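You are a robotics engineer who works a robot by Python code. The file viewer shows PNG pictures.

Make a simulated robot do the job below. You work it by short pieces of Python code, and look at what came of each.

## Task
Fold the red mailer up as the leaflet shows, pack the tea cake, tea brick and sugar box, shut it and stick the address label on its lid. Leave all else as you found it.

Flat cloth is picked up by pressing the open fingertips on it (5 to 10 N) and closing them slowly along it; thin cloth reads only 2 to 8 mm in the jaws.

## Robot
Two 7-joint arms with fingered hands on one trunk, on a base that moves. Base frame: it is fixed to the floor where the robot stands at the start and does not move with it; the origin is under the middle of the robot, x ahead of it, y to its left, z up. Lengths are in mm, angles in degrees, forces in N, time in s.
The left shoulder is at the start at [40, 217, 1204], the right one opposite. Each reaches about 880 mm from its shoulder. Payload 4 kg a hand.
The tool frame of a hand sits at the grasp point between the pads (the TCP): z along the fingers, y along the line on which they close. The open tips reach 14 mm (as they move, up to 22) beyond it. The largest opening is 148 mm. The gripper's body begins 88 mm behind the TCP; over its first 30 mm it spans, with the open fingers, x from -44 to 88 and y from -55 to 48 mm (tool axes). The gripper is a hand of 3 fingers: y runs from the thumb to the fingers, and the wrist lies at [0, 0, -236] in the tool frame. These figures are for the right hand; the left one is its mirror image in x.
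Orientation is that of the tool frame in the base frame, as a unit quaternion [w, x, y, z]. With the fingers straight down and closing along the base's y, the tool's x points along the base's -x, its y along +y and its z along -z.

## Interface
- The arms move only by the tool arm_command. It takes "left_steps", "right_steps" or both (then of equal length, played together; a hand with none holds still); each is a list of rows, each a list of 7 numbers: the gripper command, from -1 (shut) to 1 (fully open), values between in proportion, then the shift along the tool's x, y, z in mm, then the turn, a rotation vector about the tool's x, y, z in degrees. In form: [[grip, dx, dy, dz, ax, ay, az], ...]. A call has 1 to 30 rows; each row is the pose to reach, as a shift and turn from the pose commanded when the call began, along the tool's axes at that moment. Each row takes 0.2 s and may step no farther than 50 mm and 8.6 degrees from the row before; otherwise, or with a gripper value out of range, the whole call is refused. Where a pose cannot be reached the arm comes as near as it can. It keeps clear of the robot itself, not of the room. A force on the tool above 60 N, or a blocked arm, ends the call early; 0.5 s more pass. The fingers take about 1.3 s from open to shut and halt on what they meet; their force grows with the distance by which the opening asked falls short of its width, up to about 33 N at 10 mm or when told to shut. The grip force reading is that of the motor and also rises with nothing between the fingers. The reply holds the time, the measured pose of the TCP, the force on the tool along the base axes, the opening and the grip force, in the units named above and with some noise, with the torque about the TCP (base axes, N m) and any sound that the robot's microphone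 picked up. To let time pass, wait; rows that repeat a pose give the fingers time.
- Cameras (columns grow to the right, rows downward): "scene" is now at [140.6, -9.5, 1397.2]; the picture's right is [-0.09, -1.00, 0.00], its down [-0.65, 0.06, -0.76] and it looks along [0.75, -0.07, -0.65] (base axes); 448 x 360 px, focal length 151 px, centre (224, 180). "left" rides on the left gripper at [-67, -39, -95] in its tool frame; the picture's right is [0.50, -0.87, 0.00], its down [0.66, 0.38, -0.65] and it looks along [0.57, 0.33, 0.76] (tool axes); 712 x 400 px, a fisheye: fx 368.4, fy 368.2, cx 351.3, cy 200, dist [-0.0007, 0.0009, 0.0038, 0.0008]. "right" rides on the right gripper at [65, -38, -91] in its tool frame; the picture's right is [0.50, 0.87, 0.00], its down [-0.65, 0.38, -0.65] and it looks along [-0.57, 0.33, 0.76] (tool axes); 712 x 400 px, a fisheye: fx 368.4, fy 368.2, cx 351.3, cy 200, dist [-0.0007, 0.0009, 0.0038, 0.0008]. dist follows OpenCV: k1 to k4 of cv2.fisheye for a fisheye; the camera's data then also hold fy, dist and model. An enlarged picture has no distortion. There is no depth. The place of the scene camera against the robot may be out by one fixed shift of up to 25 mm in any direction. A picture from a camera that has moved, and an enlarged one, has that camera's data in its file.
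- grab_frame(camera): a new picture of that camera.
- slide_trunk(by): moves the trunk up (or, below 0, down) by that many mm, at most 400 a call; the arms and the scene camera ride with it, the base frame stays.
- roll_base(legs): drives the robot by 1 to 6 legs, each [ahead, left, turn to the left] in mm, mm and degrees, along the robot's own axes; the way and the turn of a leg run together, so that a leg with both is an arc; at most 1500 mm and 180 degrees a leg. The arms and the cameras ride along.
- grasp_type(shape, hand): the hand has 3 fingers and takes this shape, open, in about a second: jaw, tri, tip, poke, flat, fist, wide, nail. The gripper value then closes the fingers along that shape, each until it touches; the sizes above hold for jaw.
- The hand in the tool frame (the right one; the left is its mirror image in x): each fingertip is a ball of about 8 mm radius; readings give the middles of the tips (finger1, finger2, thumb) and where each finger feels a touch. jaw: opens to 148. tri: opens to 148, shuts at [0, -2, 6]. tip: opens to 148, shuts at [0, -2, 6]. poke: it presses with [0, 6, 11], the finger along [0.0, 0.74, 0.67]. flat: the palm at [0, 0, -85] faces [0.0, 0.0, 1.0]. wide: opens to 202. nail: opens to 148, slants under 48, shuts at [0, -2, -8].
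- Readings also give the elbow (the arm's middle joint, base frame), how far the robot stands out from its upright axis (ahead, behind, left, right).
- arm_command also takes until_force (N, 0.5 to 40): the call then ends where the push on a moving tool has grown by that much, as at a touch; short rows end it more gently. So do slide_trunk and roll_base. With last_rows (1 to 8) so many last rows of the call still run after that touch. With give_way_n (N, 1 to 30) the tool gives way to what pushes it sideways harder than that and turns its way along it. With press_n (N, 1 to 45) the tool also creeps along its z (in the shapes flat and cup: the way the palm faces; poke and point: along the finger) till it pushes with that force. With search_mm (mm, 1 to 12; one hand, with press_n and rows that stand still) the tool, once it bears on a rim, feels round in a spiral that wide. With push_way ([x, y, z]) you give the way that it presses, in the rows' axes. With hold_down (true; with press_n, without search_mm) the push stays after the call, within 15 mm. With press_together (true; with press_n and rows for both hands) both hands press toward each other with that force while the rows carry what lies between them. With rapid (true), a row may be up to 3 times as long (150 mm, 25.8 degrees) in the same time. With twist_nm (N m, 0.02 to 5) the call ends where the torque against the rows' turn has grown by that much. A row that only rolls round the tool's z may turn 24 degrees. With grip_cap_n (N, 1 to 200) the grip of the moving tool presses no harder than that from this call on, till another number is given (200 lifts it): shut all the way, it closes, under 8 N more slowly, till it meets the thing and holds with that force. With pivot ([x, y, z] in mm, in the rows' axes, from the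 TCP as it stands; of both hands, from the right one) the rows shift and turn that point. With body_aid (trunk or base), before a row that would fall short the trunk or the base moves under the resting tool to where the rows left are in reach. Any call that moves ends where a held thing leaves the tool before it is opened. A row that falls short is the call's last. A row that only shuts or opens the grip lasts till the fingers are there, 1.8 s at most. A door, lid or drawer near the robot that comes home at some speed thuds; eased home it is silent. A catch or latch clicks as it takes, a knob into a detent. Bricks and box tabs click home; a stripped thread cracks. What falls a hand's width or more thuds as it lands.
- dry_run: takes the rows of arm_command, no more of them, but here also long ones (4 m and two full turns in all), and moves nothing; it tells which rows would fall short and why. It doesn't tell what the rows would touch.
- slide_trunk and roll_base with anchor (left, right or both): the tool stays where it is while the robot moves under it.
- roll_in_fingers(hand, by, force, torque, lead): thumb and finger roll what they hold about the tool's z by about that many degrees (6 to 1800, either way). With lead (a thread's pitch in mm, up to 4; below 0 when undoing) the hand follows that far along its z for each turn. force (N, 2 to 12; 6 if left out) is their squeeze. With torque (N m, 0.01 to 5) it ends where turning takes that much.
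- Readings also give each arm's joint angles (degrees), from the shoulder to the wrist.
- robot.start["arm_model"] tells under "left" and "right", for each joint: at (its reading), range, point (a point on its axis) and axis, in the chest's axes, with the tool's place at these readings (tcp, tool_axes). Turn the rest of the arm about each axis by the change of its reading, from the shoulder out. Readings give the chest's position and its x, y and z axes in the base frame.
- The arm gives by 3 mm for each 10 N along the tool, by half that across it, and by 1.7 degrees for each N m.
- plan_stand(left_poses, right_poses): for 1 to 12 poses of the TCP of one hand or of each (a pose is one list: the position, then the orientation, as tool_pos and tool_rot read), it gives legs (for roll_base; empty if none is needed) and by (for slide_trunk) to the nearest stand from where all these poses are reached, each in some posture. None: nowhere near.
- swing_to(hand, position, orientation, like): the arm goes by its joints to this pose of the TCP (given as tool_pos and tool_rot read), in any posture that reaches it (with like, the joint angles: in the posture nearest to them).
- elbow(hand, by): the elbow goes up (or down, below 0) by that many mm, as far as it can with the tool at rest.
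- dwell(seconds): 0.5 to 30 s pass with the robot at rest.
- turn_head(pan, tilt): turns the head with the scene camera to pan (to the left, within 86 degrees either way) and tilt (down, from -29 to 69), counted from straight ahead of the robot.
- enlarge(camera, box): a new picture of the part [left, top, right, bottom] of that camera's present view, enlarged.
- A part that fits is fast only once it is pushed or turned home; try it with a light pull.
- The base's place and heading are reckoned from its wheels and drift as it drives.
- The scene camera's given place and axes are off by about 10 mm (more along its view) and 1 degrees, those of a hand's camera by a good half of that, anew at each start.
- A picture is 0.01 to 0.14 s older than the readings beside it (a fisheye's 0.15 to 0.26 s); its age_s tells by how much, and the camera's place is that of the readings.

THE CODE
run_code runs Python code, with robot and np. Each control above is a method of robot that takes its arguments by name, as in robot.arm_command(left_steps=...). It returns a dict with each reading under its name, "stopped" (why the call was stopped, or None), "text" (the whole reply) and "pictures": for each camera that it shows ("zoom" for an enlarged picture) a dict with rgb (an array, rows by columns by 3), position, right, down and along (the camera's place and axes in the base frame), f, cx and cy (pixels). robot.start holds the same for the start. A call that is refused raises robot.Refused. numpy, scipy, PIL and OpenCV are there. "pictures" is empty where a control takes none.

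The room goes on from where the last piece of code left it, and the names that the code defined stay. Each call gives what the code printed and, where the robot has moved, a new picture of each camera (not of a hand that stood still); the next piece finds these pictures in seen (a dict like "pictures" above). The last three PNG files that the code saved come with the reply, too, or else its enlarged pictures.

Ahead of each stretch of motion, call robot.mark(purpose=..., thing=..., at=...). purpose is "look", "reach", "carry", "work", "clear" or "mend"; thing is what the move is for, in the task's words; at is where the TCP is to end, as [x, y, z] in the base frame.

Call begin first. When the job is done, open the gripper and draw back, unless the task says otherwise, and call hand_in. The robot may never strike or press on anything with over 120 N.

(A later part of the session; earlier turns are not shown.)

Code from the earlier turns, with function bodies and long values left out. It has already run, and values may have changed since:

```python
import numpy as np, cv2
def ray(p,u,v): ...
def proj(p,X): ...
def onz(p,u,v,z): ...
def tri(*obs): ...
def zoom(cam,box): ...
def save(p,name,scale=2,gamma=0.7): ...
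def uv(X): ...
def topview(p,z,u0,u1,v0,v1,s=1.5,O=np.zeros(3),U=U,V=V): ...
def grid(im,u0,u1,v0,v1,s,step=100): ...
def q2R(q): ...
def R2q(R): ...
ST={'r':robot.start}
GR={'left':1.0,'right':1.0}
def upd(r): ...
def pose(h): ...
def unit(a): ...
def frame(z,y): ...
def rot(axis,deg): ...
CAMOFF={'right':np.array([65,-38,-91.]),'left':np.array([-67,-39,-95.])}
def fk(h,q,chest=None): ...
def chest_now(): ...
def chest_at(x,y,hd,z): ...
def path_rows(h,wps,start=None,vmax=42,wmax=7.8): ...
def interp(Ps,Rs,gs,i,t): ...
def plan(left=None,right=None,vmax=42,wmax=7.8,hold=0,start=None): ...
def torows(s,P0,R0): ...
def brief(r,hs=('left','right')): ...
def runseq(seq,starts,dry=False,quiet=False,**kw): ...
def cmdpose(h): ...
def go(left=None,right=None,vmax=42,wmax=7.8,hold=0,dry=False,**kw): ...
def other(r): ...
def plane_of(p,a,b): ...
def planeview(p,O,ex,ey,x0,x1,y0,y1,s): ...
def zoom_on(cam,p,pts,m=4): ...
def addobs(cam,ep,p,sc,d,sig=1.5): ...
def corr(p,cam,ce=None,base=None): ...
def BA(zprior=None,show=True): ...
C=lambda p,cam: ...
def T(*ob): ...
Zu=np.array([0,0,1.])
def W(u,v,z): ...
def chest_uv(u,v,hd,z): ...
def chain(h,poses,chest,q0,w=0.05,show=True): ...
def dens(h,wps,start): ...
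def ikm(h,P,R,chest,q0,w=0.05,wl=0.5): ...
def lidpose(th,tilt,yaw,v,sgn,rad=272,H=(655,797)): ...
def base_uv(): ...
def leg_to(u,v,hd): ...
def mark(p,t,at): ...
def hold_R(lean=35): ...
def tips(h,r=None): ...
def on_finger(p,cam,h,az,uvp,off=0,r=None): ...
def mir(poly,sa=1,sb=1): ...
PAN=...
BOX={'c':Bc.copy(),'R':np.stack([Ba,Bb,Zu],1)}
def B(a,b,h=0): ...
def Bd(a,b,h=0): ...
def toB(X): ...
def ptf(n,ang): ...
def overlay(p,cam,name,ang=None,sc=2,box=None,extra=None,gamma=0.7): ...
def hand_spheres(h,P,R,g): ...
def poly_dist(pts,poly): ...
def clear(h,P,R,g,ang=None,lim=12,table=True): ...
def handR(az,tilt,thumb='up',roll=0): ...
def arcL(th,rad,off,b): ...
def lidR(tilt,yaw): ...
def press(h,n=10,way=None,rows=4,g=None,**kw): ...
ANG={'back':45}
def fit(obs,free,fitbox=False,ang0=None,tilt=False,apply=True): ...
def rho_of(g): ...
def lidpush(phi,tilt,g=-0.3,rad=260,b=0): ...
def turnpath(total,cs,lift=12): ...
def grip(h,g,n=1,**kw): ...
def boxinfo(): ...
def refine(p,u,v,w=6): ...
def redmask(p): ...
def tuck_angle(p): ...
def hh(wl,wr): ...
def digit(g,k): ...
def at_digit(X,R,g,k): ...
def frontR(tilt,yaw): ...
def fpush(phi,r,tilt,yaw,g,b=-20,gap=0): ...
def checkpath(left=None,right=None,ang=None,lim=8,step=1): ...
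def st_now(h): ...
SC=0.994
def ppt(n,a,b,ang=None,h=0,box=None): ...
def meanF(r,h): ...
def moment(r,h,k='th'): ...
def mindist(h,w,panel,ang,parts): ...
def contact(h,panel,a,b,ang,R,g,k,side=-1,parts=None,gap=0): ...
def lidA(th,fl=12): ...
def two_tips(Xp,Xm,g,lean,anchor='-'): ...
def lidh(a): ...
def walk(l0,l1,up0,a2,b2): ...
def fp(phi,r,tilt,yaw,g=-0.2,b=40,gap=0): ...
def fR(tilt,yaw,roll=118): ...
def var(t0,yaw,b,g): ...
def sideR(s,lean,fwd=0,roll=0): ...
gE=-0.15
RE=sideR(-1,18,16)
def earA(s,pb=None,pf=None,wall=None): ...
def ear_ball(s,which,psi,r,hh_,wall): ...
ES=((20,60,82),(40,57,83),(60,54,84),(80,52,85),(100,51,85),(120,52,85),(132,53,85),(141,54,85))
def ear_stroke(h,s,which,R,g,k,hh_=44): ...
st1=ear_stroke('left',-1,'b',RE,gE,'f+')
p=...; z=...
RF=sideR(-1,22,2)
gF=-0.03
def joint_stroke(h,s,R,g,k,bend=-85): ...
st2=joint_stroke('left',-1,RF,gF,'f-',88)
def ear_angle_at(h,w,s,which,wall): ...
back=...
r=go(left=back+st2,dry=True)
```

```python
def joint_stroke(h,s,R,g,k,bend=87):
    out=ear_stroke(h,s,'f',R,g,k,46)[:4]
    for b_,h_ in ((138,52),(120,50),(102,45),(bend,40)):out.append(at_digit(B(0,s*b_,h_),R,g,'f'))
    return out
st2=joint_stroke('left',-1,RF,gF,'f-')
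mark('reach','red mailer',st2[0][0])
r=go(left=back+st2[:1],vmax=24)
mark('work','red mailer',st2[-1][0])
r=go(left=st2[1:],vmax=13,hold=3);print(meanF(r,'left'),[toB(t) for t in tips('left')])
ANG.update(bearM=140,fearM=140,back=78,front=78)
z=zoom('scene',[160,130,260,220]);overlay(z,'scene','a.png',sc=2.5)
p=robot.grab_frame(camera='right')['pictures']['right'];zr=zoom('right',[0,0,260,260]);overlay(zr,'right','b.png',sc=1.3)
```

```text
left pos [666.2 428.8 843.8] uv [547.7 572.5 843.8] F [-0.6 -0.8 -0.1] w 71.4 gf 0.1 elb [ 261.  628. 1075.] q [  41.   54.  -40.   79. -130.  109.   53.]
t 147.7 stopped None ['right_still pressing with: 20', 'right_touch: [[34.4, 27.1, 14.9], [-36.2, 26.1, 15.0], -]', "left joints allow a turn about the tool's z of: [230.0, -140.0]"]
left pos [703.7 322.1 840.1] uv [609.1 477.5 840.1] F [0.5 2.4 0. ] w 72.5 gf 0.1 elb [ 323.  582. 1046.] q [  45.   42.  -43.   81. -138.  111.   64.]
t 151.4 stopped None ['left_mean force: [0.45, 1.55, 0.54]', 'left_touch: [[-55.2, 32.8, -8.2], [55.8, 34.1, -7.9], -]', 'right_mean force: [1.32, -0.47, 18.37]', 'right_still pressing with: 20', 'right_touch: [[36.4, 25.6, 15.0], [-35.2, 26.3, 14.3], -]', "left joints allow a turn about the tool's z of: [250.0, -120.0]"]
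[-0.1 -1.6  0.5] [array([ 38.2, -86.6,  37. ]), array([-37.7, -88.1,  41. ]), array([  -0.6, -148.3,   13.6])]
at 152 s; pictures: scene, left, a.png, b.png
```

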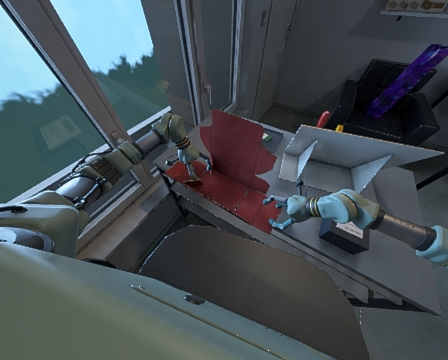

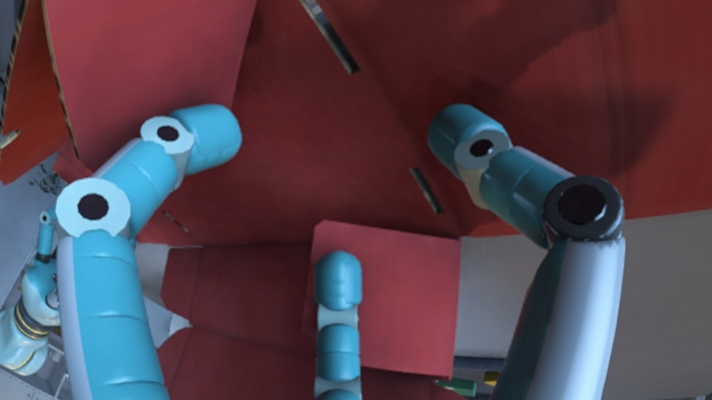

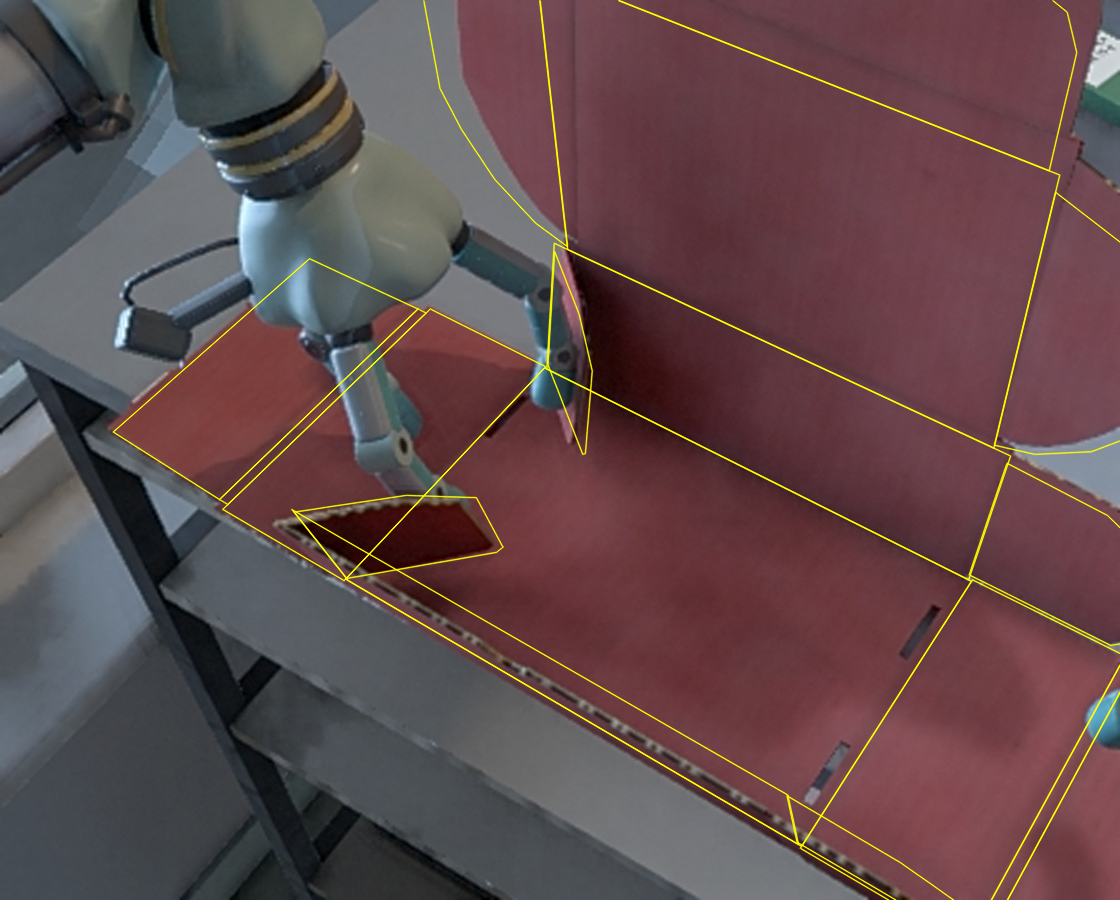

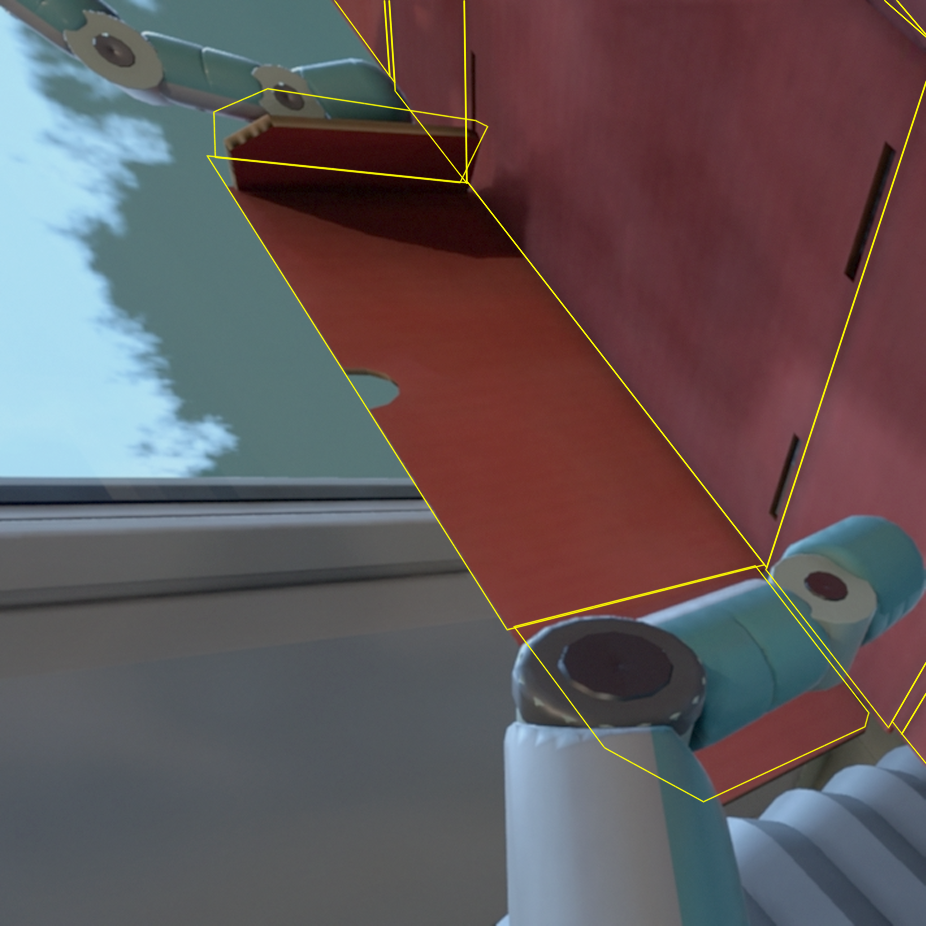

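```python
wl=[at_digit(B(0,-110,46),RF,gF,'f'),at_digit(B(0,-140,52),RF,gF,'f'),at_digit(B(0,-165,62),RF,gF,'f'),at_digit(B(5,-170,115),sideR(-1,15,6),-0.2,'f')]
mark('clear','red mailer',wl[-1][0])
r=go(left=wl,vmax=20,hold=3)
ANG.update(bearM=76,fearM=75,back=74,front=72)
z=zoom('scene',[160,130,260,220]);overlay(z,'scene','a.png',sc=2.5)
p=robot.grab_frame(camera='left')['pictures']['left'];overlay(p,'left','b.png',sc=1.7)
zr=zoom('right',[0,0,260,260]);overlay(zr,'right','c.png',sc=1.3)
```

```text
left pos [718.8 400.  918.8] uv [605.6 556.7 918.8] F [ 1.2 -0.3 -0.4] w 57.9 gf 0.0 elb [ 305.  624. 1100.] q [  53.   51.  -43.   84. -139.  116.   60.]
t 154.0 stopped None ['left_mean force: [-0.35, 0.04, 0.39]', 'right_mean force: [1.55, -0.44, 18.96]', 'right_still pressing with: 20', 'right_touch: [[36.2, 25.2, 15.5], [-35.4, 25.8, 14.6], -]', "left joints allow a turn about the tool's z of: [240.0, -130.0]"]
at 154 s; pictures: scene, left, a.png, b.png, c.png
```

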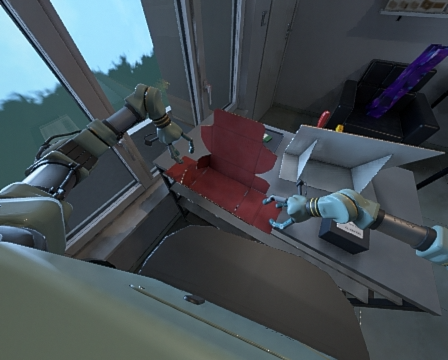

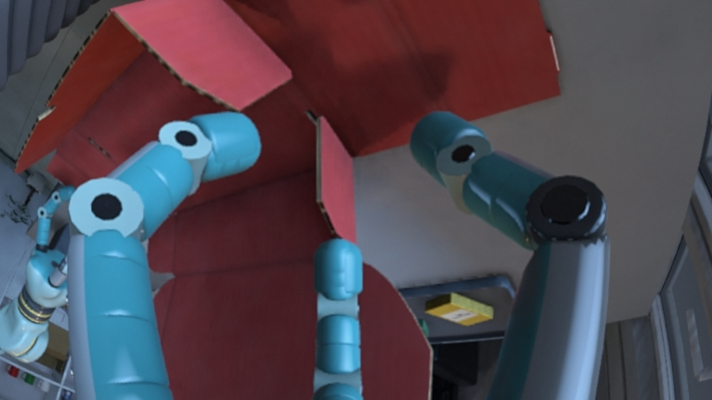

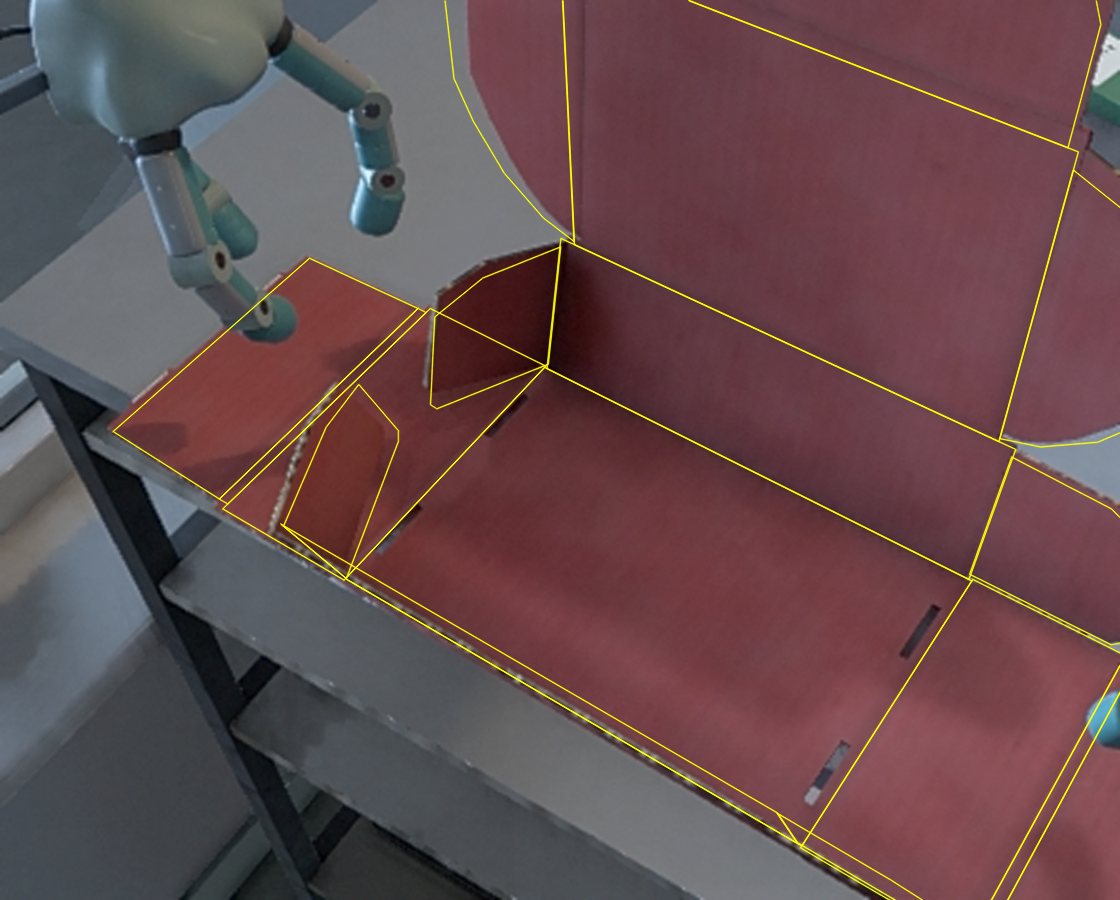

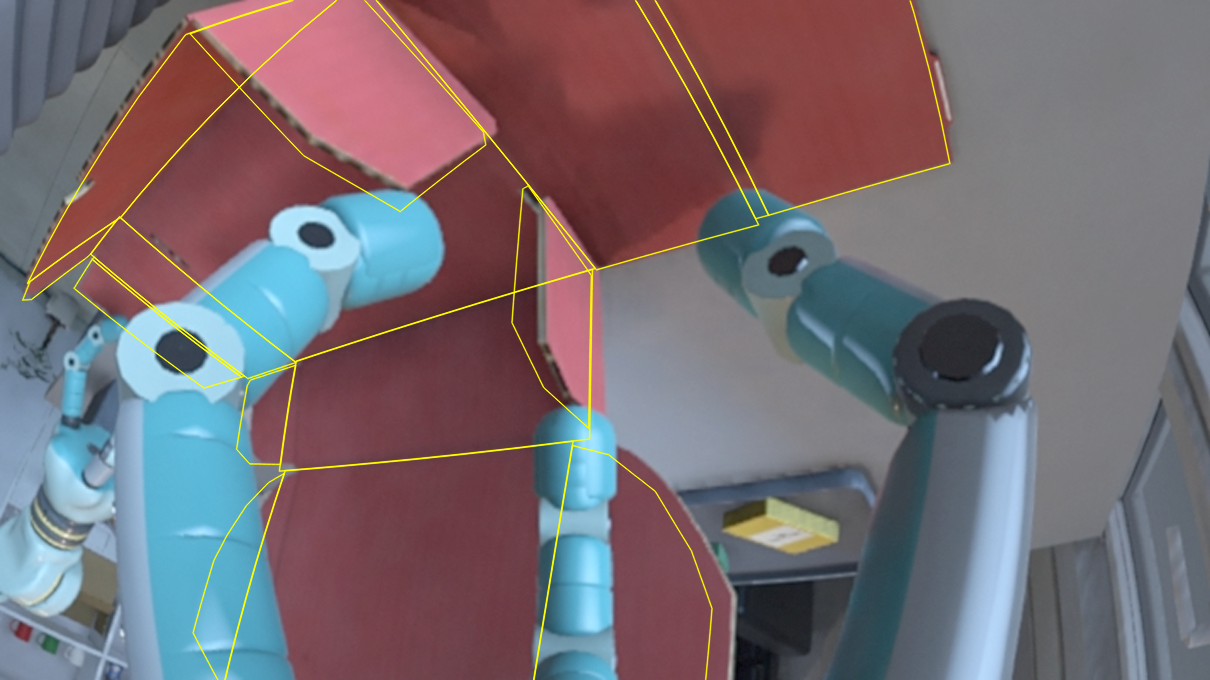

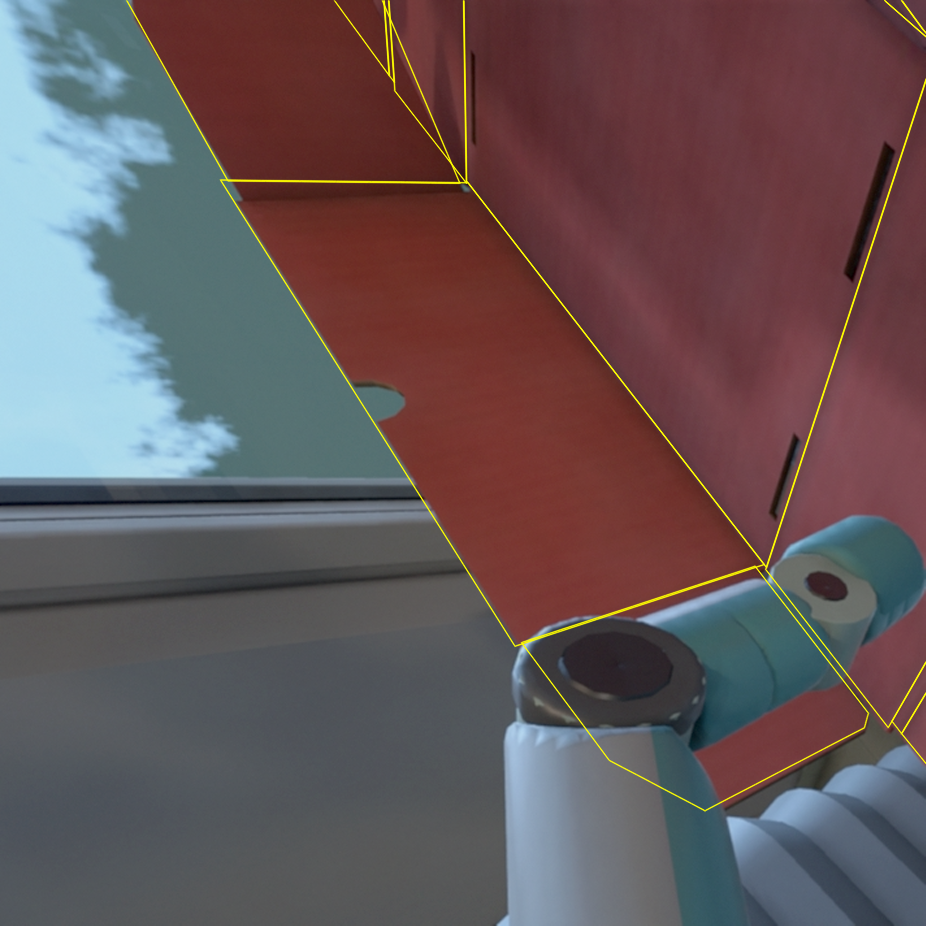

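```python
fit([(z,'scene',2.5,[('back',-155,113,1003,435),('back',-155,-113,583,237),('lid',-310,113,1092,132),('bearM',-135.5,-195,437,295),('bearM',-85,-195,426,385),('bearM',-148,-168,486,262),('fearM',135.5,-195,336,385),('front',152.3,-121,273,537),('base',-57,119,938,606),('base',57,119,810,804),('base',-57,-119,523,394),('innerM',73,-278,108,428)]),
(p,'left',1.7,[('fearM',135.5,-195,408,187),('fearM',85,-195,497,130),('front',152.3,-121,187,19),('bearM',-135.5,-195,543,342),('innerM',-73,-278,951,165)]),
(zr,'right',1.3,[('front',152.3,-121,241,200),('base',57,119,775,519),('base',-57,119,890,145)])],['back','lid','bearM','fearM','front'],fitbox=True);boxinfo()
def pushR(s,lean,fwd=0,roll=0):
    """camera outside, one finger (f- right hand, f+ left hand) on the inner side"""
    return sideR(s,lean,fwd,-60*s+roll)
for s,h in ((1,'right'),(-1,'left')):
    R=pushR(s,0);print(h,[(BOX['R'].T@R@digit(-0.3,k)).round().tolist() for k in('f+','f-','th')],BOX['R'].T@R@CAMOFF[h])
WL=at_digit(B(10,-55,8),handR(180,70),-0.3,'f');print(clear('left',*WL,lim=25),clear('left',*WL,dict(ANG,back=90,front=90,bearM=95,fearM=95),lim=25))
```

```text
{'back': 68.7, 'lid': 14.8, 'bearM': 71.9, 'fearM': 68.9, 'front': 67.0} box [-0.2  0.9 -0.2] res [-0.1  0.1 -0.7  1.   0.5  0.4 -0.9 -0.5 -0.8  0.5  0.2 -0.5 -3.3 -0.4 -1.5 -0.7  1.7  1.7  2.6 -0.8  0.7  0.5  2.1  0.6 -3.4 -0.6 -1.4  0.8 -2.6
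 -2.1 -1.   1.   0.  -0.3 -6.1 -2.2 -0.7 -2.   0.4 -0.2]
box centre [607.1 368.5 804.2] yaw(a from -u) -1.1 up [0.0, 0.0, 1.0]
right [[29.0, 17.0, -6.0], [0.0, -34.0, -6.0], [-29.0, 17.0, -6.0]] [-0.4 75.3 91. ]
left [[0.0, 34.0, -6.0], [29.0, -17.0, -6.0], [-29.0, -17.0, -6.0]] [ -0.3 -77.5  95. ]
['base+:f1tip=-0', 'base+:f2tip=0', 'base+:thtip=17', 'TABLE:f1tip=2'] ['base+:f1tip=-0', 'base+:f2tip=0', 'base+:thtip=17', 'lid+:th1=24', 'fearM+:f21=3', 'bearM+:f22=22', 'TABLE:f1tip=2']
at 154 s; pictures: none, as the robot has not moved
```

```python
import inspect
for k,v in PAN.items(): print(k,v[0],v[1],v[2],np.array(v[3]).round(1).tolist())
print(ES,SC)
p=zoom('scene',[150,100,300,240]); save(p,'s1.png')
overlay(p,'scene','s1o.png')
```

```text
base None None None [[-78.0, -122.5], [78.0, -122.5], [78.0, 122.5], [-78.0, 122.5]]
front base (78, 0) (1, 0) [[78.0, -121.0], [152.3, -121.0], [152.3, 121.0], [78.0, 121.0]]
back base (-78, 0) (-1, 0) [[-78, -121], [-155, -121], [-155, 121], [-78, 121]]
lid back (-155, 0) (-1, 0) [[-155, -113], [-310, -113], [-310, 113], [-155, 113]]
tuck lid (-310, 0) (-1, 0) [[-310, -109], [-360, -109], [-373, -103], [-378, -91], [-378, 91], [-373, 103], [-360, 109], [-310, 109]]
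fearP front (0, 120.5) (0, 1) [[81.0, 120.5], [81.0, 191.0], [85.0, 195.0], [135.5, 195.0], [148.0, 168.0], [150.5, 120.5]]
bearP back (0, 120.5) (0, 1) [[-81.0, 120.5], [-81.0, 191.0], [-85.0, 195.0], [-135.5, 195.0], [-148.0, 168.0], [-150.5, 120.5]]
sideP base (0, 122.5) (0, 1) [[-79.0, 122.5], [79.0, 122.5], [79.0, 198.5], [-79.0, 198.5]]
spineP sideP (0, 198.5) (0, 1) [[-75.5, 198.5], [75.5, 198.5], [75.5, 204.0], [-75.5, 204.0]]
innerP spineP (0, 204) (0, 1) [[-75.5, 204.0], [75.5, 204.0], [73.0, 278.0], [-73.0, 278.0]]
flapP lid (0, 113) (0, 1) [[-157, 113], [-163, 131], [-180, 153], [-203, 169], [-223, 178], [-277, 178], [-302, 113]]
fearM front (0, -120.5) (0, -1) [[81.0, -120.5], [81.0, -191.0], [85.0, -195.0], [135.5, -195.0], [148.0, -168.0], [150.5, -120.5]]
bearM back (0, -120.5) (0, -1) [[-81.0, -120.5], [-81.0, -191.0], [-85.0, -195.0], [-135.5, -195.0], [-148.0, -168.0], [-150.5, -120.5]]
sideM base (0, -122.5) (0, -1) [[-79.0, -122.5], [79.0, -122.5], [79.0, -198.5], [-79.0, -198.5]]
spineM sideM (0, -198.5) (0, -1) [[-75.5, -198.5], [75.5, -198.5], [75.5, -204.0], [-75.5, -204.0]]
innerM spineM (0, -204) (0, -1) [[-75.5, -204.0], [75.5, -204.0], [73.0, -278.0], [-73.0, -278.0]]
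flapM lid (0, -113) (0, -1) [[-157, -113], [-163, -131], [-180, -153], [-203, -169], [-223, -178], [-277, -178], [-302, -113]]
((20, 60, 82), (40, 57, 83), (60, 54, 84), (80, 52, 85), (100, 51, 85), (120, 52, 85), (132, 53, 85), (141, 54, 85)) 0.994
at 154 s; pictures: s1.png, s1o.png
```

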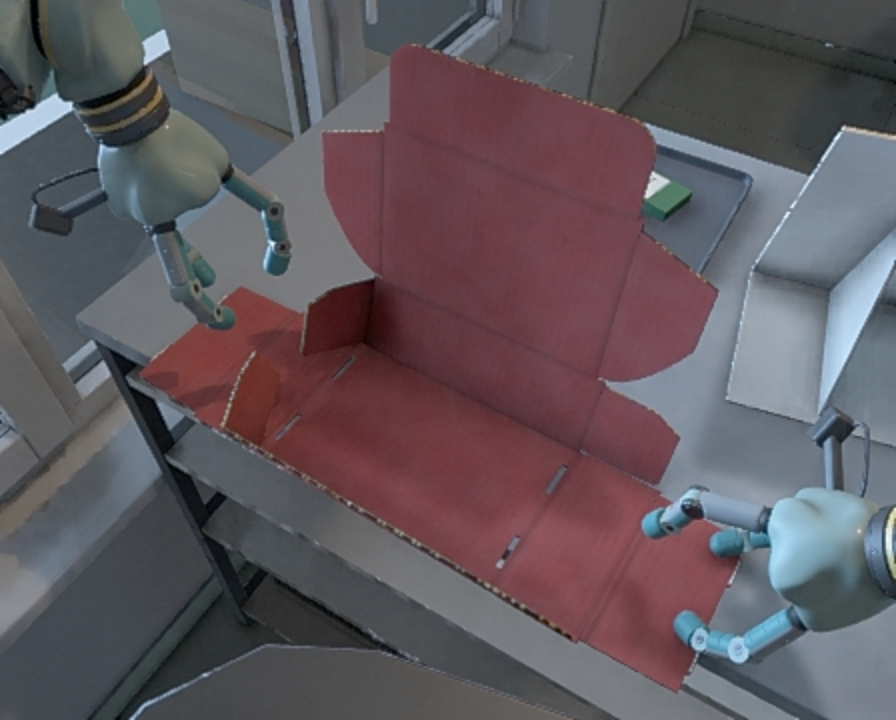

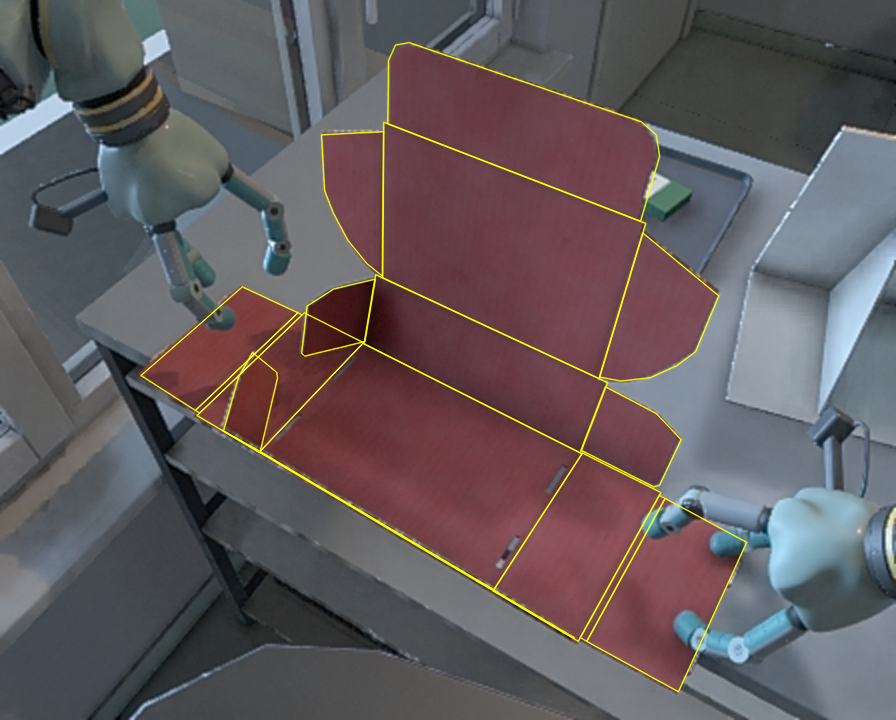

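```python
RL=handR(180,70)
WL=at_digit(B(10,-55,9),RL,-0.3,'f')
w1=at_digit(B(10,-90,105),RL,-0.3,'f'); w2=at_digit(B(10,-55,60),RL,-0.3,'f')
print(toB(pose('left')[0]))
Lp=[w1,w2,WL]
checkpath(left=Lp)
go(left=Lp,dry=True)
print(clear('left',*WL,lim=25))
for lean,fwd in ((30,10),(35,10),(25,10),(30,0)):
    R=pushR(1,lean,fwd)
    for which in 'bf':
        S=ear_stroke('right',1,which,R,-0.2,'f-')
        print(lean,fwd,which,[min([99]+[int(c.split('=')[1]) for c in clear('right',*w,ang=earA(1,*( (p,0) if which=='b' else (72,p)),85),lim=15) if not c.startswith(which+'earP') ]) for w,p in zip(S,[0]+[e[0] for e in ES])], min(hh(WL,w)[0] for w in S))
```

```text
[   5.  -188.2  114.6]
19 steps
   (18, ['l:base+:f1tip=1', 'l:base+:f2tip=1', 'l:TABLE:f1tip=3'])
17 rows; every row is in reach
left fingertips at the last pose, as now bent (base frame): [[687.0, 304.0, 811.0], [671.0, 242.0, 810.0], [730.0, 260.0, 830.0]]
['base+:f1tip=1', 'base+:f2tip=1', 'base+:thtip=18', 'TABLE:f1tip=3']
30 10 b [-8, 2, 5, 6, 6, 6, 6, 6, 4] 99
30 10 f [4, 99, 6, 6, 6, 6, 0, -4, -3] 74
35 10 b [-9, -2, 0, 2, 2, 2, 2, 2, 1] 100
35 10 f [0, 13, 2, 2, 2, 2, -4, -6, -5] 74
25 10 b [-5, 6, 9, 10, 11, 11, 11, 10, 4] 98
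25 10 f [8, 99, 11, 10, 11, 11, 4, -3, -2] 74
30 0 b [-2, 8, 10, 12, 12, 12, 8, 1, -4] 101
30 0 f [1, 8, 10, 12, 12, 12, 1, -1, -2] 72
at 154 s; pictures: scene
```

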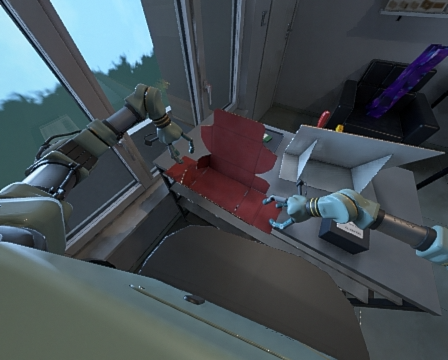

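```python
mark('reach','red mailer',WL[0])
WLa=at_digit(B(10,-55,11),RL,-0.3,'f')
r=go(left=[w1,w2,WLa])
mark('work','red mailer',WL[0])
r=press('left',20,hold_down=True)
```

```text
left pos [694.3 269.4 824.8] uv [612.2 424.  824.8] F [0.2 0.  0.1] w 52.4 gf 0.0 elb [ 317.  599. 1059.] q [  49.   46.  -68.  110. -160.   92.   18.]
t 158.0 stopped None ['right_still pressing with: 20', 'right_touch: [[35.2, 26.3, 14.3], [-35.6, 25.8, 14.7], -]', "left joints allow a turn about the tool's z of: [250.0, -160.0]"]
left pos [692.9 268.4 822.4] uv [611.1 422.7 822.4] F [-5.3  2.6 22. ] w 52.7 gf 0.0 elb [ 314.  599. 1055.] q [  49.   46.  -68.  110. -160.   92.   18.]
t 159.4 stopped None ['left_mean force: [-3.52, 1.72, 15.12]', 'left_still pressing with: 20', 'left_touch: [[-26.7, 19.9, 14.8], [26.6, 19.9, 13.6], -]', 'right_mean force: [2.46, 0.78, 18.78]', 'right_still pressing with: 20', 'right_touch: [[36.0, 26.1, 14.9], [-35.3, 25.3, 14.4], -]', "left joints allow a turn about the tool's z of: [250.0, -160.0]"]
tips [array([ 10.2, -84.2,   7.1]), array([  9.9, -25.6,   7.6]), array([-37.4, -53.7,  24.4])]
at 159 s; pictures: scene, left
```

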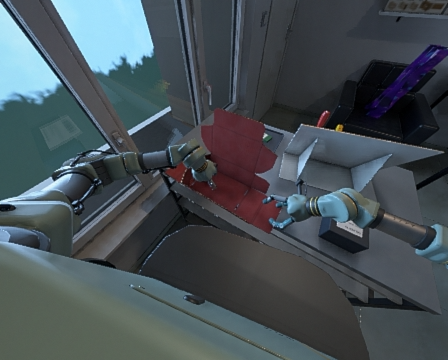

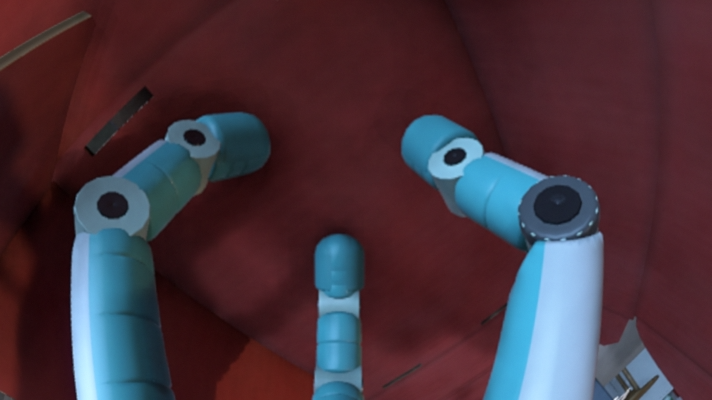

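```python
for lean,fwd,g in ((25,5,-0.2),(25,10,-0.4),(30,5,-0.5),(20,10,-0.2)):
    R=pushR(1,lean,fwd);print('---',lean,fwd,g)
    for which in 'bf':
        S=ear_stroke('right',1,which,R,g,'f-')
        for w,p in zip(S,[0]+[e[0] for e in ES]):
            A=earA(1,*( (p,0) if which=='b' else (72,p)),85 if p>0 else None)
            print(which,p,toB(w[0]+R@digit(g,'f-')).round(),[c for c in clear('right',*w,ang=A,lim=7) if not c.startswith(which+'earP-:f2')])
```

```text
--- 25 5 -0.2
b 0 [-119.  181.   31.] ['innerP+:f12=5', 'TABLE:f1tip=-1']
b 20 [-79. 182.  44.] []
b 40 [-59. 173.  46.] []
b 60 [-43. 159.  48.] []
b 80 [-33. 142.  48.] []
b 100 [-30. 122.  48.] []
b 120 [-32. 103.  48.] []
b 132 [-36.  92.  48.] ['flapP+:palm=4']
b 141 [-40.  84.  47.] ['back+:thtip=7', 'bearP-:thtip=6', 'flapP+:th0=5', 'flapP+:palm=-3', 'flapP+:neck=4']
f 0 [115. 181.  31.] ['innerP+:thtip=4']
f 20 [ 75. 180.  45.] []
f 40 [ 56. 171.  47.] []
f 60 [ 42. 157.  48.] []
f 80 [ 33. 141.  48.] []
f 100 [ 30. 123.  48.] []
f 120 [ 31. 105.  48.] ['bearP-:thtip=3']
f 132 [34. 94. 48.] ['bearP-:th2=-2']
f 141 [38. 86. 47.] ['bearP-:th2=-2']
--- 25 10 -0.4
b 0 [-122.  181.   29.] ['TABLE:f1tip=0']
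b 20 [-82. 182.  44.] []
b 40 [-61. 175.  46.] []
b 60 [-44. 161.  47.] []
b 80 [-33. 144.  48.] []
b 100 [-29. 123.  48.] []
b 120 [-32. 103.  48.] []
b 132 [-36.  92.  48.] []
b 141 [-40.  84.  47.] ['back+:th2=4', 'bearP-:thtip=2', 'flapP+:th0=3', 'flapP+:palm=4']
f 0 [114. 181.  32.] []
f 20 [ 74. 180.  45.] []
f 40 [ 56. 171.  47.] []
f 60 [ 42. 157.  48.] []
f 80 [ 33. 142.  48.] []
f 100 [ 29. 125.  48.] []
f 120 [ 29. 107.  48.] ['bearP-:th2=1']
f 132 [32. 96. 48.] ['bearP-:th2=-1']
f 141 [36. 88. 48.] ['bearP+:th1=0']
--- 30 5 -0.5
b 0 [-119.  181.   31.] ['TABLE:f1tip=3']
b 20 [-79. 182.  44.] []
b 40 [-59. 173.  46.] []
b 60 [-43. 159.  48.] []
b 80 [-33. 142.  48.] []
b 100 [-30. 122.  48.] []
b 120 [-32. 103.  48.] []
b 132 [-36.  92.  48.] ['flapP+:palm=3']
b 141 [-40.  84.  47.] ['back+:th2=4', 'bearP-:thtip=1', 'flapP+:th0=4', 'flapP+:palm=-3', 'flapP+:neck=6']
f 0 [115. 181.  31.] []
f 20 [ 75. 180.  45.] []
f 40 [ 56. 171.  47.] []
f 60 [ 42. 157.  48.] []
f 80 [ 33. 141.  48.] []
f 100 [ 29. 123.  48.] []
f 120 [ 31. 105.  48.] ['bearP-:th2=2']
f 132 [34. 94. 48.] ['bearP+:th1=-1']
f 141 [38. 86. 47.] ['fearP-:f12=6', 'bearP+:th1=0']
--- 20 10 -0.2
b 0 [-122.  181.   30.] ['TABLE:f1tip=-1']
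b 20 [-82. 182.  44.] []
b 40 [-61. 175.  46.] []
b 60 [-45. 162.  47.] []
b 80 [-33. 144.  48.] []
b 100 [-29. 124.  48.] []
b 120 [-31. 103.  48.] []
b 132 [-35.  92.  48.] []
b 141 [-40.  84.  47.] ['flapP+:th0=3', 'flapP+:palm=3']
f 0 [114. 181.  32.] []
f 20 [ 74. 180.  45.] []
f 40 [ 56. 171.  47.] []
f 60 [ 42. 158.  48.] []
f 80 [ 33. 143.  48.] []
f 100 [ 29. 125.  48.] []
f 120 [ 29. 107.  48.] ['bearP-:thtip=7']
f 132 [32. 96. 48.] ['bearP-:thtip=-1']
f 141 [36. 88. 48.] ['bearP-:th2=-1']
at 159 s; pictures: none, as the robot has not moved
```

```python
g=-0.3;Rf=pushR(1,24,6)
Sf=ear_stroke('right',1,'f',Rf,g,'f-')
s0=contact('right','fearP',78+52,120.5+60,earA(1,0,0),Rf,g,'f-',parts=('f2',),gap=8)
print(toB(s0[0]+Rf@digit(g,'f-')))
P0,R0=pose('right');print(toB(P0))
a1=(P0+Zu*30,R0,GR['right'])
a2=at_digit(B(70,222,62),Rf,g,'f-')
a3=at_digit(B(128,214,45),Rf,g,'f-')
Rp=[a1,a2,a3,s0]
checkpath(right=Rp)
back=[at_digit(B(24,110,49),Rf,g,'f-'),at_digit(B(8,140,52),Rf,g,'f-'),at_digit(B(0,175,55),Rf,g,'f-')]
go(right=Rp+Sf[1:]+back,dry=True)
```

```text
[118.9 179.4  38.6]
[-13.2 247.7  28.1]
23 steps
   (22, ['r:fearP-:f22=5'])
32 rows; right hand would fall short: row 17, 18, 19 (row 17: joint 5 at its end (1 is at the shoulder); short by 4.0 mm and 0.0 degrees; another posture of the arm reaches the last pose; with body_aid the robot looks for a place from which the rows are in reach)
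right fingertips at the last pose, as now bent (base frame): [[585.0, 5.0, 821.0], [633.0, 54.0, 851.0], [657.0, -13.0, 830.0]]
at 159 s; pictures: scene
```

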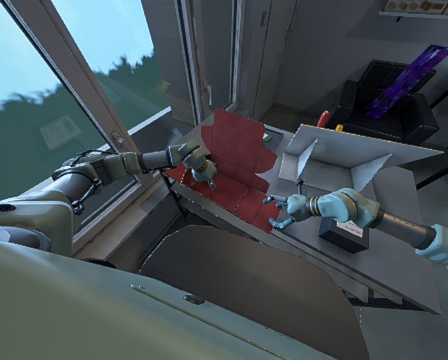

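```python
print(np.round(ST['r']['right_joint angles']),[j['range'] for j in robot.start['arm_model']['right']['joints']] if 'joints' in robot.start['arm_model']['right'] else robot.start['arm_model']['right'])
def dr(**k):
    import io,contextlib
    s=io.StringIO()
    with contextlib.redirect_stdout(s): r=go(dry=True,**k)
    return r['text'].split('\n')[0][:200]
for lean,fwd,roll in ((24,6,0),(24,0,0),(24,12,0),(24,6,15),(24,6,-15),(32,6,0),(16,6,0)):
    Rf=pushR(1,lean,fwd,roll);Sf=ear_stroke('right',1,'f',Rf,g,'f-')
    s0=contact('right','fearP',78+52,120.5+60,earA(1,0,0),Rf,g,'f-',parts=('f2',),gap=8)
    Rp=[a1,at_digit(B(70,222,62),Rf,g,'f-'),at_digit(B(128,214,45),Rf,g,'f-'),s0]
    print(lean,fwd,roll,dr(right=Rp+Sf[1:]))
```

```text
[  58.   46.  -88.  110. -120.   46.  -28.] {'at': [86.08, 41.48, -77.32, 120.96, -131.09, 124.58, 125.74], 'range': [[-66.0, 170.0], [-23.0, 147.0], [-147.0, 147.0], [2.0, 144.0], [-164.0, 164.0], [-164.0, 164.0], [-172.0, 172.0]], 'point': [[35.0, -146.8, 0.9], [35.0, -217.0, 0.9], [116.9, -289.5, -4.4], [327.9, -436.9, -11.4], [373.4, -356.6, 5.9], [407.4, -173.9, 39.4], [407.8, -173.9, -15.6]], 'axis': [[0.0, -1.0, -0.0003], [-0.0642, 0.0003, -0.9979], [0.7477, -0.6623, -0.0483], [-0.0824, -0.1648, 0.9829], [0.1804, 0.9675, 0.1773], [-0.5025, 0.703, -0.5033], [0.0072, 0.0006, -1.0]], 'slides': [False, False, False, False, False, False, False], 'tcp': [409.1, -173.8, -196.3], 'tool_axes': [[-1.0, -0.0003, -0.0072], [-0.0004, 1.0, 0.0006], [0.0072, 0.0006, -1.0]]}
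24 6 0 right hand would fall short: row 18, 19, 20 (row 18: joint 5 at its end (1 is at the shoulder); short by 4.0 mm and 0.0 degrees; another posture of the arm reaches the last pose; with body_aid the rob
24 0 0 every row is in reach
24 12 0 right hand would fall short: row 11, 12, 13, 14, 15, 16, 17, 18, 19, 20, 21, 22, 23, 24 (row 11: joint 5 at its end (1 is at the shoulder); short by 4.0 mm and 4.0 degrees; another posture of the arm 
24 6 15 right hand would fall short: row 19, 20, 21, 22 (row 19: joint 5 at its end (1 is at the shoulder); short by 13.0 mm and 0.0 degrees; another posture of the arm reaches the last pose; with body_aid th
24 6 -15 right hand would fall short: row 17, 18 (row 17: joint 5 at its end (1 is at the shoulder); short by 25.0 mm and 0.0 degrees; another posture of the arm reaches the last pose; with body_aid the robot 
32 6 0 right hand would fall short: row 18, 19, 20, 21 (row 18: joint 5 at its end (1 is at the shoulder); short by 14.0 mm and 0.0 degrees; another posture of the arm reaches the last pose; with body_aid th
16 6 0 every row is in reach
at 159 s; pictures: scene
```

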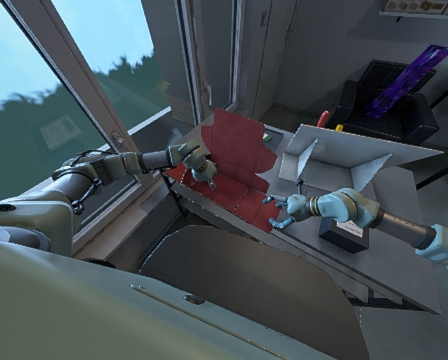

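```python
Rf=pushR(1,20,0);Sf=ear_stroke('right',1,'f',Rf,g,'f-')
s0=contact('right','fearP',78+52,120.5+60,earA(1,0,0),Rf,g,'f-',parts=('f2',),gap=8)
Rp=[a1,at_digit(B(70,222,62),Rf,g,'f-'),at_digit(B(128,214,45),Rf,g,'f-'),s0]
back=[at_digit(B(24,110,49),Rf,g,'f-'),at_digit(B(10,140,52),Rf,g,'f-'),at_digit(B(5,178,55),Rf,g,'f-')]
checkpath(right=Rp)
for w,p in zip(Sf[1:],[e[0] for e in ES]): print(p,clear('right',*w,ang=earA(1,0,p,85),lim=6),hh(st_now('left'),w))
t=dr(right=Rp+Sf[1:]+back);print(t)
if 'every row' in t:
    mark('reach','right front ear of the mailer',s0[0])
    r=go(right=Rp)
    mark('work','right front ear of the mailer',Sf[-1][0])
    r=go(right=Sf[1:],vmax=20,hold=1)
    p=zoom('scene',[160,130,260,220]);save(p,'s1.png')
```

```text
23 steps
   (22, ['r:fearP-:f22=6'])
20 ['fearP-:f22=2'] (169, 'f11', 'f21')
40 ['fearP-:f22=1'] (158, 'f11', 'f22')
60 ['fearP-:f22=-0'] (144, 'f11', 'f22')
80 ['fearP-:f22=-1'] (128, 'f11', 'f22')
100 ['fearP-:f22=-1'] (110, 'f11', 'f22')
120 ['fearP-:f22=-1'] (90, 'f11', 'f22')
132 ['fearP-:f22=-0'] (79, 'f11', 'f22')
141 ['fearP-:f22=-1'] (70, 'f11', 'f22')
every row is in reach
right pos [503.5  39.2 824.5] uv [480.4 155.7 824.5] F [-0.4 -0.1  0.2] w 50.3 gf 0.1 elb [ 548. -195. 1016.] q [  50.   28.  -85.  130. -164.   98.  111.]
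t 164.7 stopped None ['left_still pressing with: 20', 'left_touch: [[-26.4, 20.8, 15.7], [26.4, 21.3, 14.7], -]', "right joints allow a turn about the tool's z of: [60.0, -360.0]"]
right pos [607.1 107.9 834.7] uv [565.1 246.6 834.7] F [-0.8 -0.6  0.7] w 51.3 gf 0.1 elb [ 578. -106. 1038.] q [  57.   16.  -81.  106. -152.   93.  102.]
t 167.7 stopped None ['left_still pressing with: 20', 'left_touch: [[-26.0, 21.1, 14.9], [25.2, 21.6, 15.1], -]', 'right_touch: [-, [-44.8, 33.0, -7.3], -]', "right joints allow a turn about the tool's z of: [80.0, -340.0]"]
at 168 s; pictures: scene, right, s1.png
```

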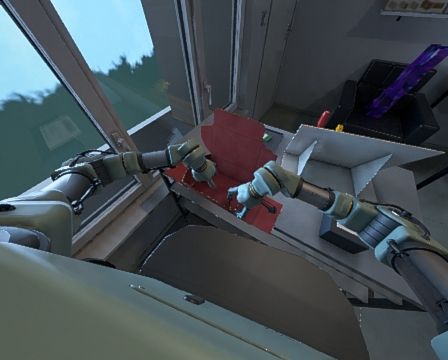

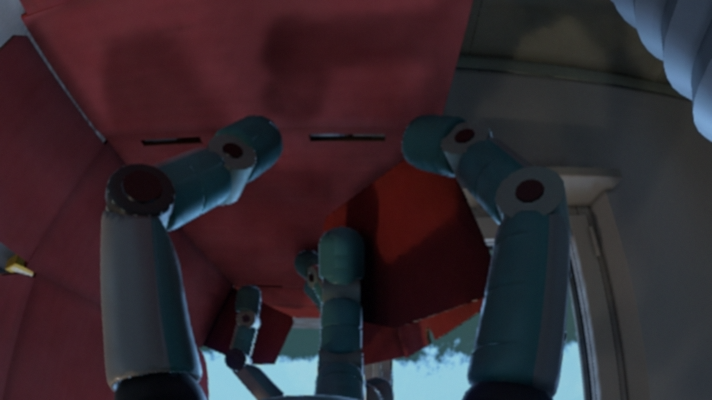

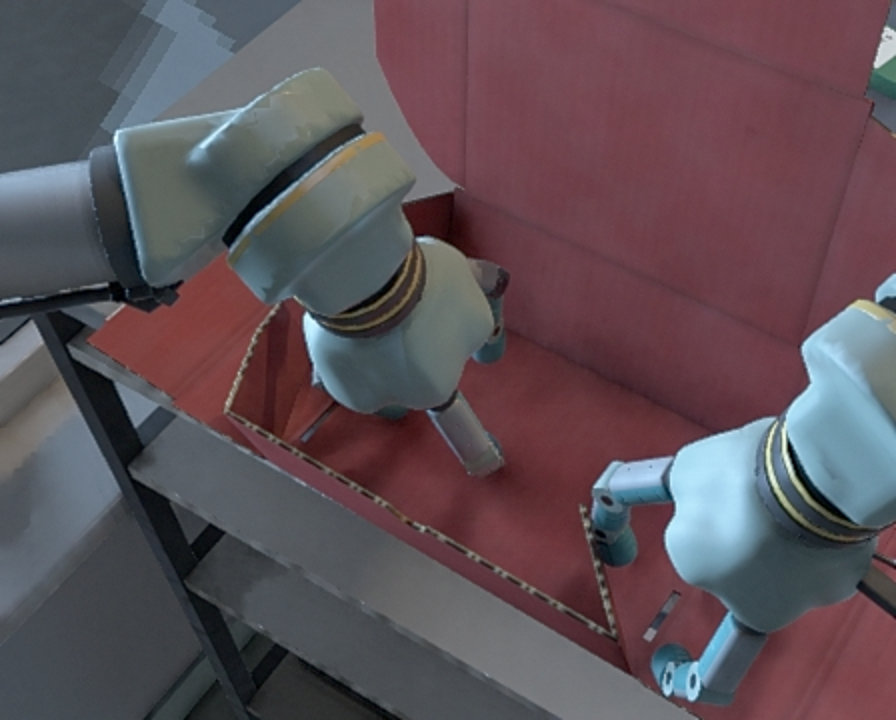

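```python
Rb=pushR(1,22,10);Sb=ear_stroke('right',1,'b',Rb,g,'f-')
s0=contact('right','bearP',-(78+56),120.5+52,earA(1,0,72),Rb,g,'f-',parts=('f2',),gap=8)
print(toB(s0[0]+Rb@digit(g,'f-')))
Rp=back+[at_digit(B(-55,222,55),Rb,g,'f-'),at_digit(B(-128,214,46),Rb,g,'f-'),s0]
A=earA(1,0,72);A['front']=72
checkpath(right=Rp,ang=A)
for w,p in zip(Sb[1:],[e[0] for e in ES]): print(p,clear('right',*w,ang=earA(1,p,72,85),lim=6),hh(st_now('left'),w))
t=dr(right=Rp+Sb[1:]);print(t)
```

```text
[-126.2  171.5   40.8]
15 steps
   (0, ['r:fearP-:f1tip=5', 'r:fearP+:thtip=2'])
   (3, ['r:fearP+:f2tip=2'])
   (14, ['r:bearP-:f21=6', 'r:flapP-:f21=4'])
20 ['bearP-:f22=2'] (199, 'f11', 'f21')
40 ['bearP-:f22=1'] (183, 'f11', 'f21')
60 ['bearP-:f22=-0'] (163, 'f11', 'f22')
80 ['bearP-:f22=-1'] (143, 'f11', 'f21')
100 ['bearP-:f22=-1'] (123, 'f11', 'f21')
120 ['fearP-:f12=6', 'bearP-:f22=-1'] (106, 'f11', 'f21')
132 ['fearP-:f12=0', 'bearP-:f22=-0'] (99, 'f11', 'f22')
141 ['back+:thtip=5', 'fearP-:f11=-1', 'bearP-:f2tip=-0', 'bearP-:thtip=4', 'flapP+:th0=3', 'flapP+:palm=4'] (96, 'f11', 'f21')
every row is in reach
at 168 s; pictures: scene
```

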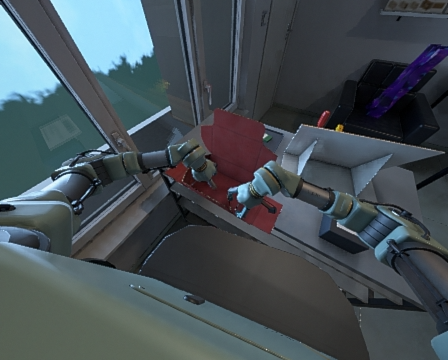

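```python
s0=at_digit(B(-124,183,41),Rb,g,'f-')
Rp=back+[at_digit(B(-55,222,55),Rb,g,'f-'),at_digit(B(-126,214,46),Rb,g,'f-'),s0]
print(clear('right',*s0,ang=A,lim=12))
for t_ in (.25,.5,.75):
    print(clear('right',s0[0]*(1-t_)+Sb[1][0]*t_,Rb,g,ang=earA(1,15*t_,72,68+12*t_),lim=10))
t=dr(right=Rp+Sb[1:]);print(t)
if 'every row' in t:
    mark('reach','right back ear of the mailer',s0[0])
    r=go(right=Rp,vmax=32)
    mark('work','right back ear of the mailer',Sb[-1][0])
    r=go(right=Sb[1:],vmax=20,hold=1)
    p=zoom('scene',[160,130,260,220]);save(p,'s1.png')
```

```text
['bearP-:f22=6', 'TABLE:f1tip=12']
['bearP-:f22=1']
['bearP-:f22=-2']
['bearP-:f22=-6']
every row is in reach
right pos [743.2 -24.9 826.8] uv [728.5 149.3 826.8] F [ 0.2 -0.4  0.2] w 50.7 gf 0.0 elb [ 577. -193. 1061.] q [  58.   30.  -74.   93. -143.   78.   80.]
t 170.7 stopped None ['left_still pressing with: 20', 'left_touch: [[-26.9, 21.6, 14.0], [26.3, 21.2, 14.5], -]', "right joints allow a turn about the tool's z of: [110.0, -300.0]"]
right pos [685.3  90.7 833.7] uv [645.2 248.2 833.7] F [-1.8 -0.5  0.5] w 50.5 gf 0.0 elb [ 584. -118. 1042.] q [  58.   17.  -80.   99. -156.   87.   96.]
t 174.5 stopped None ['left_still pressing with: 20', 'left_touch: [[-26.1, 21.1, 14.9], [27.4, 20.5, 15.4], -]', 'right_touch: [-, [-37.6, 17.0, 10.9], -]', "right joints allow a turn about the tool's z of: [80.0, -340.0]"]
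at 174 s; pictures: scene, right, s1.png
```

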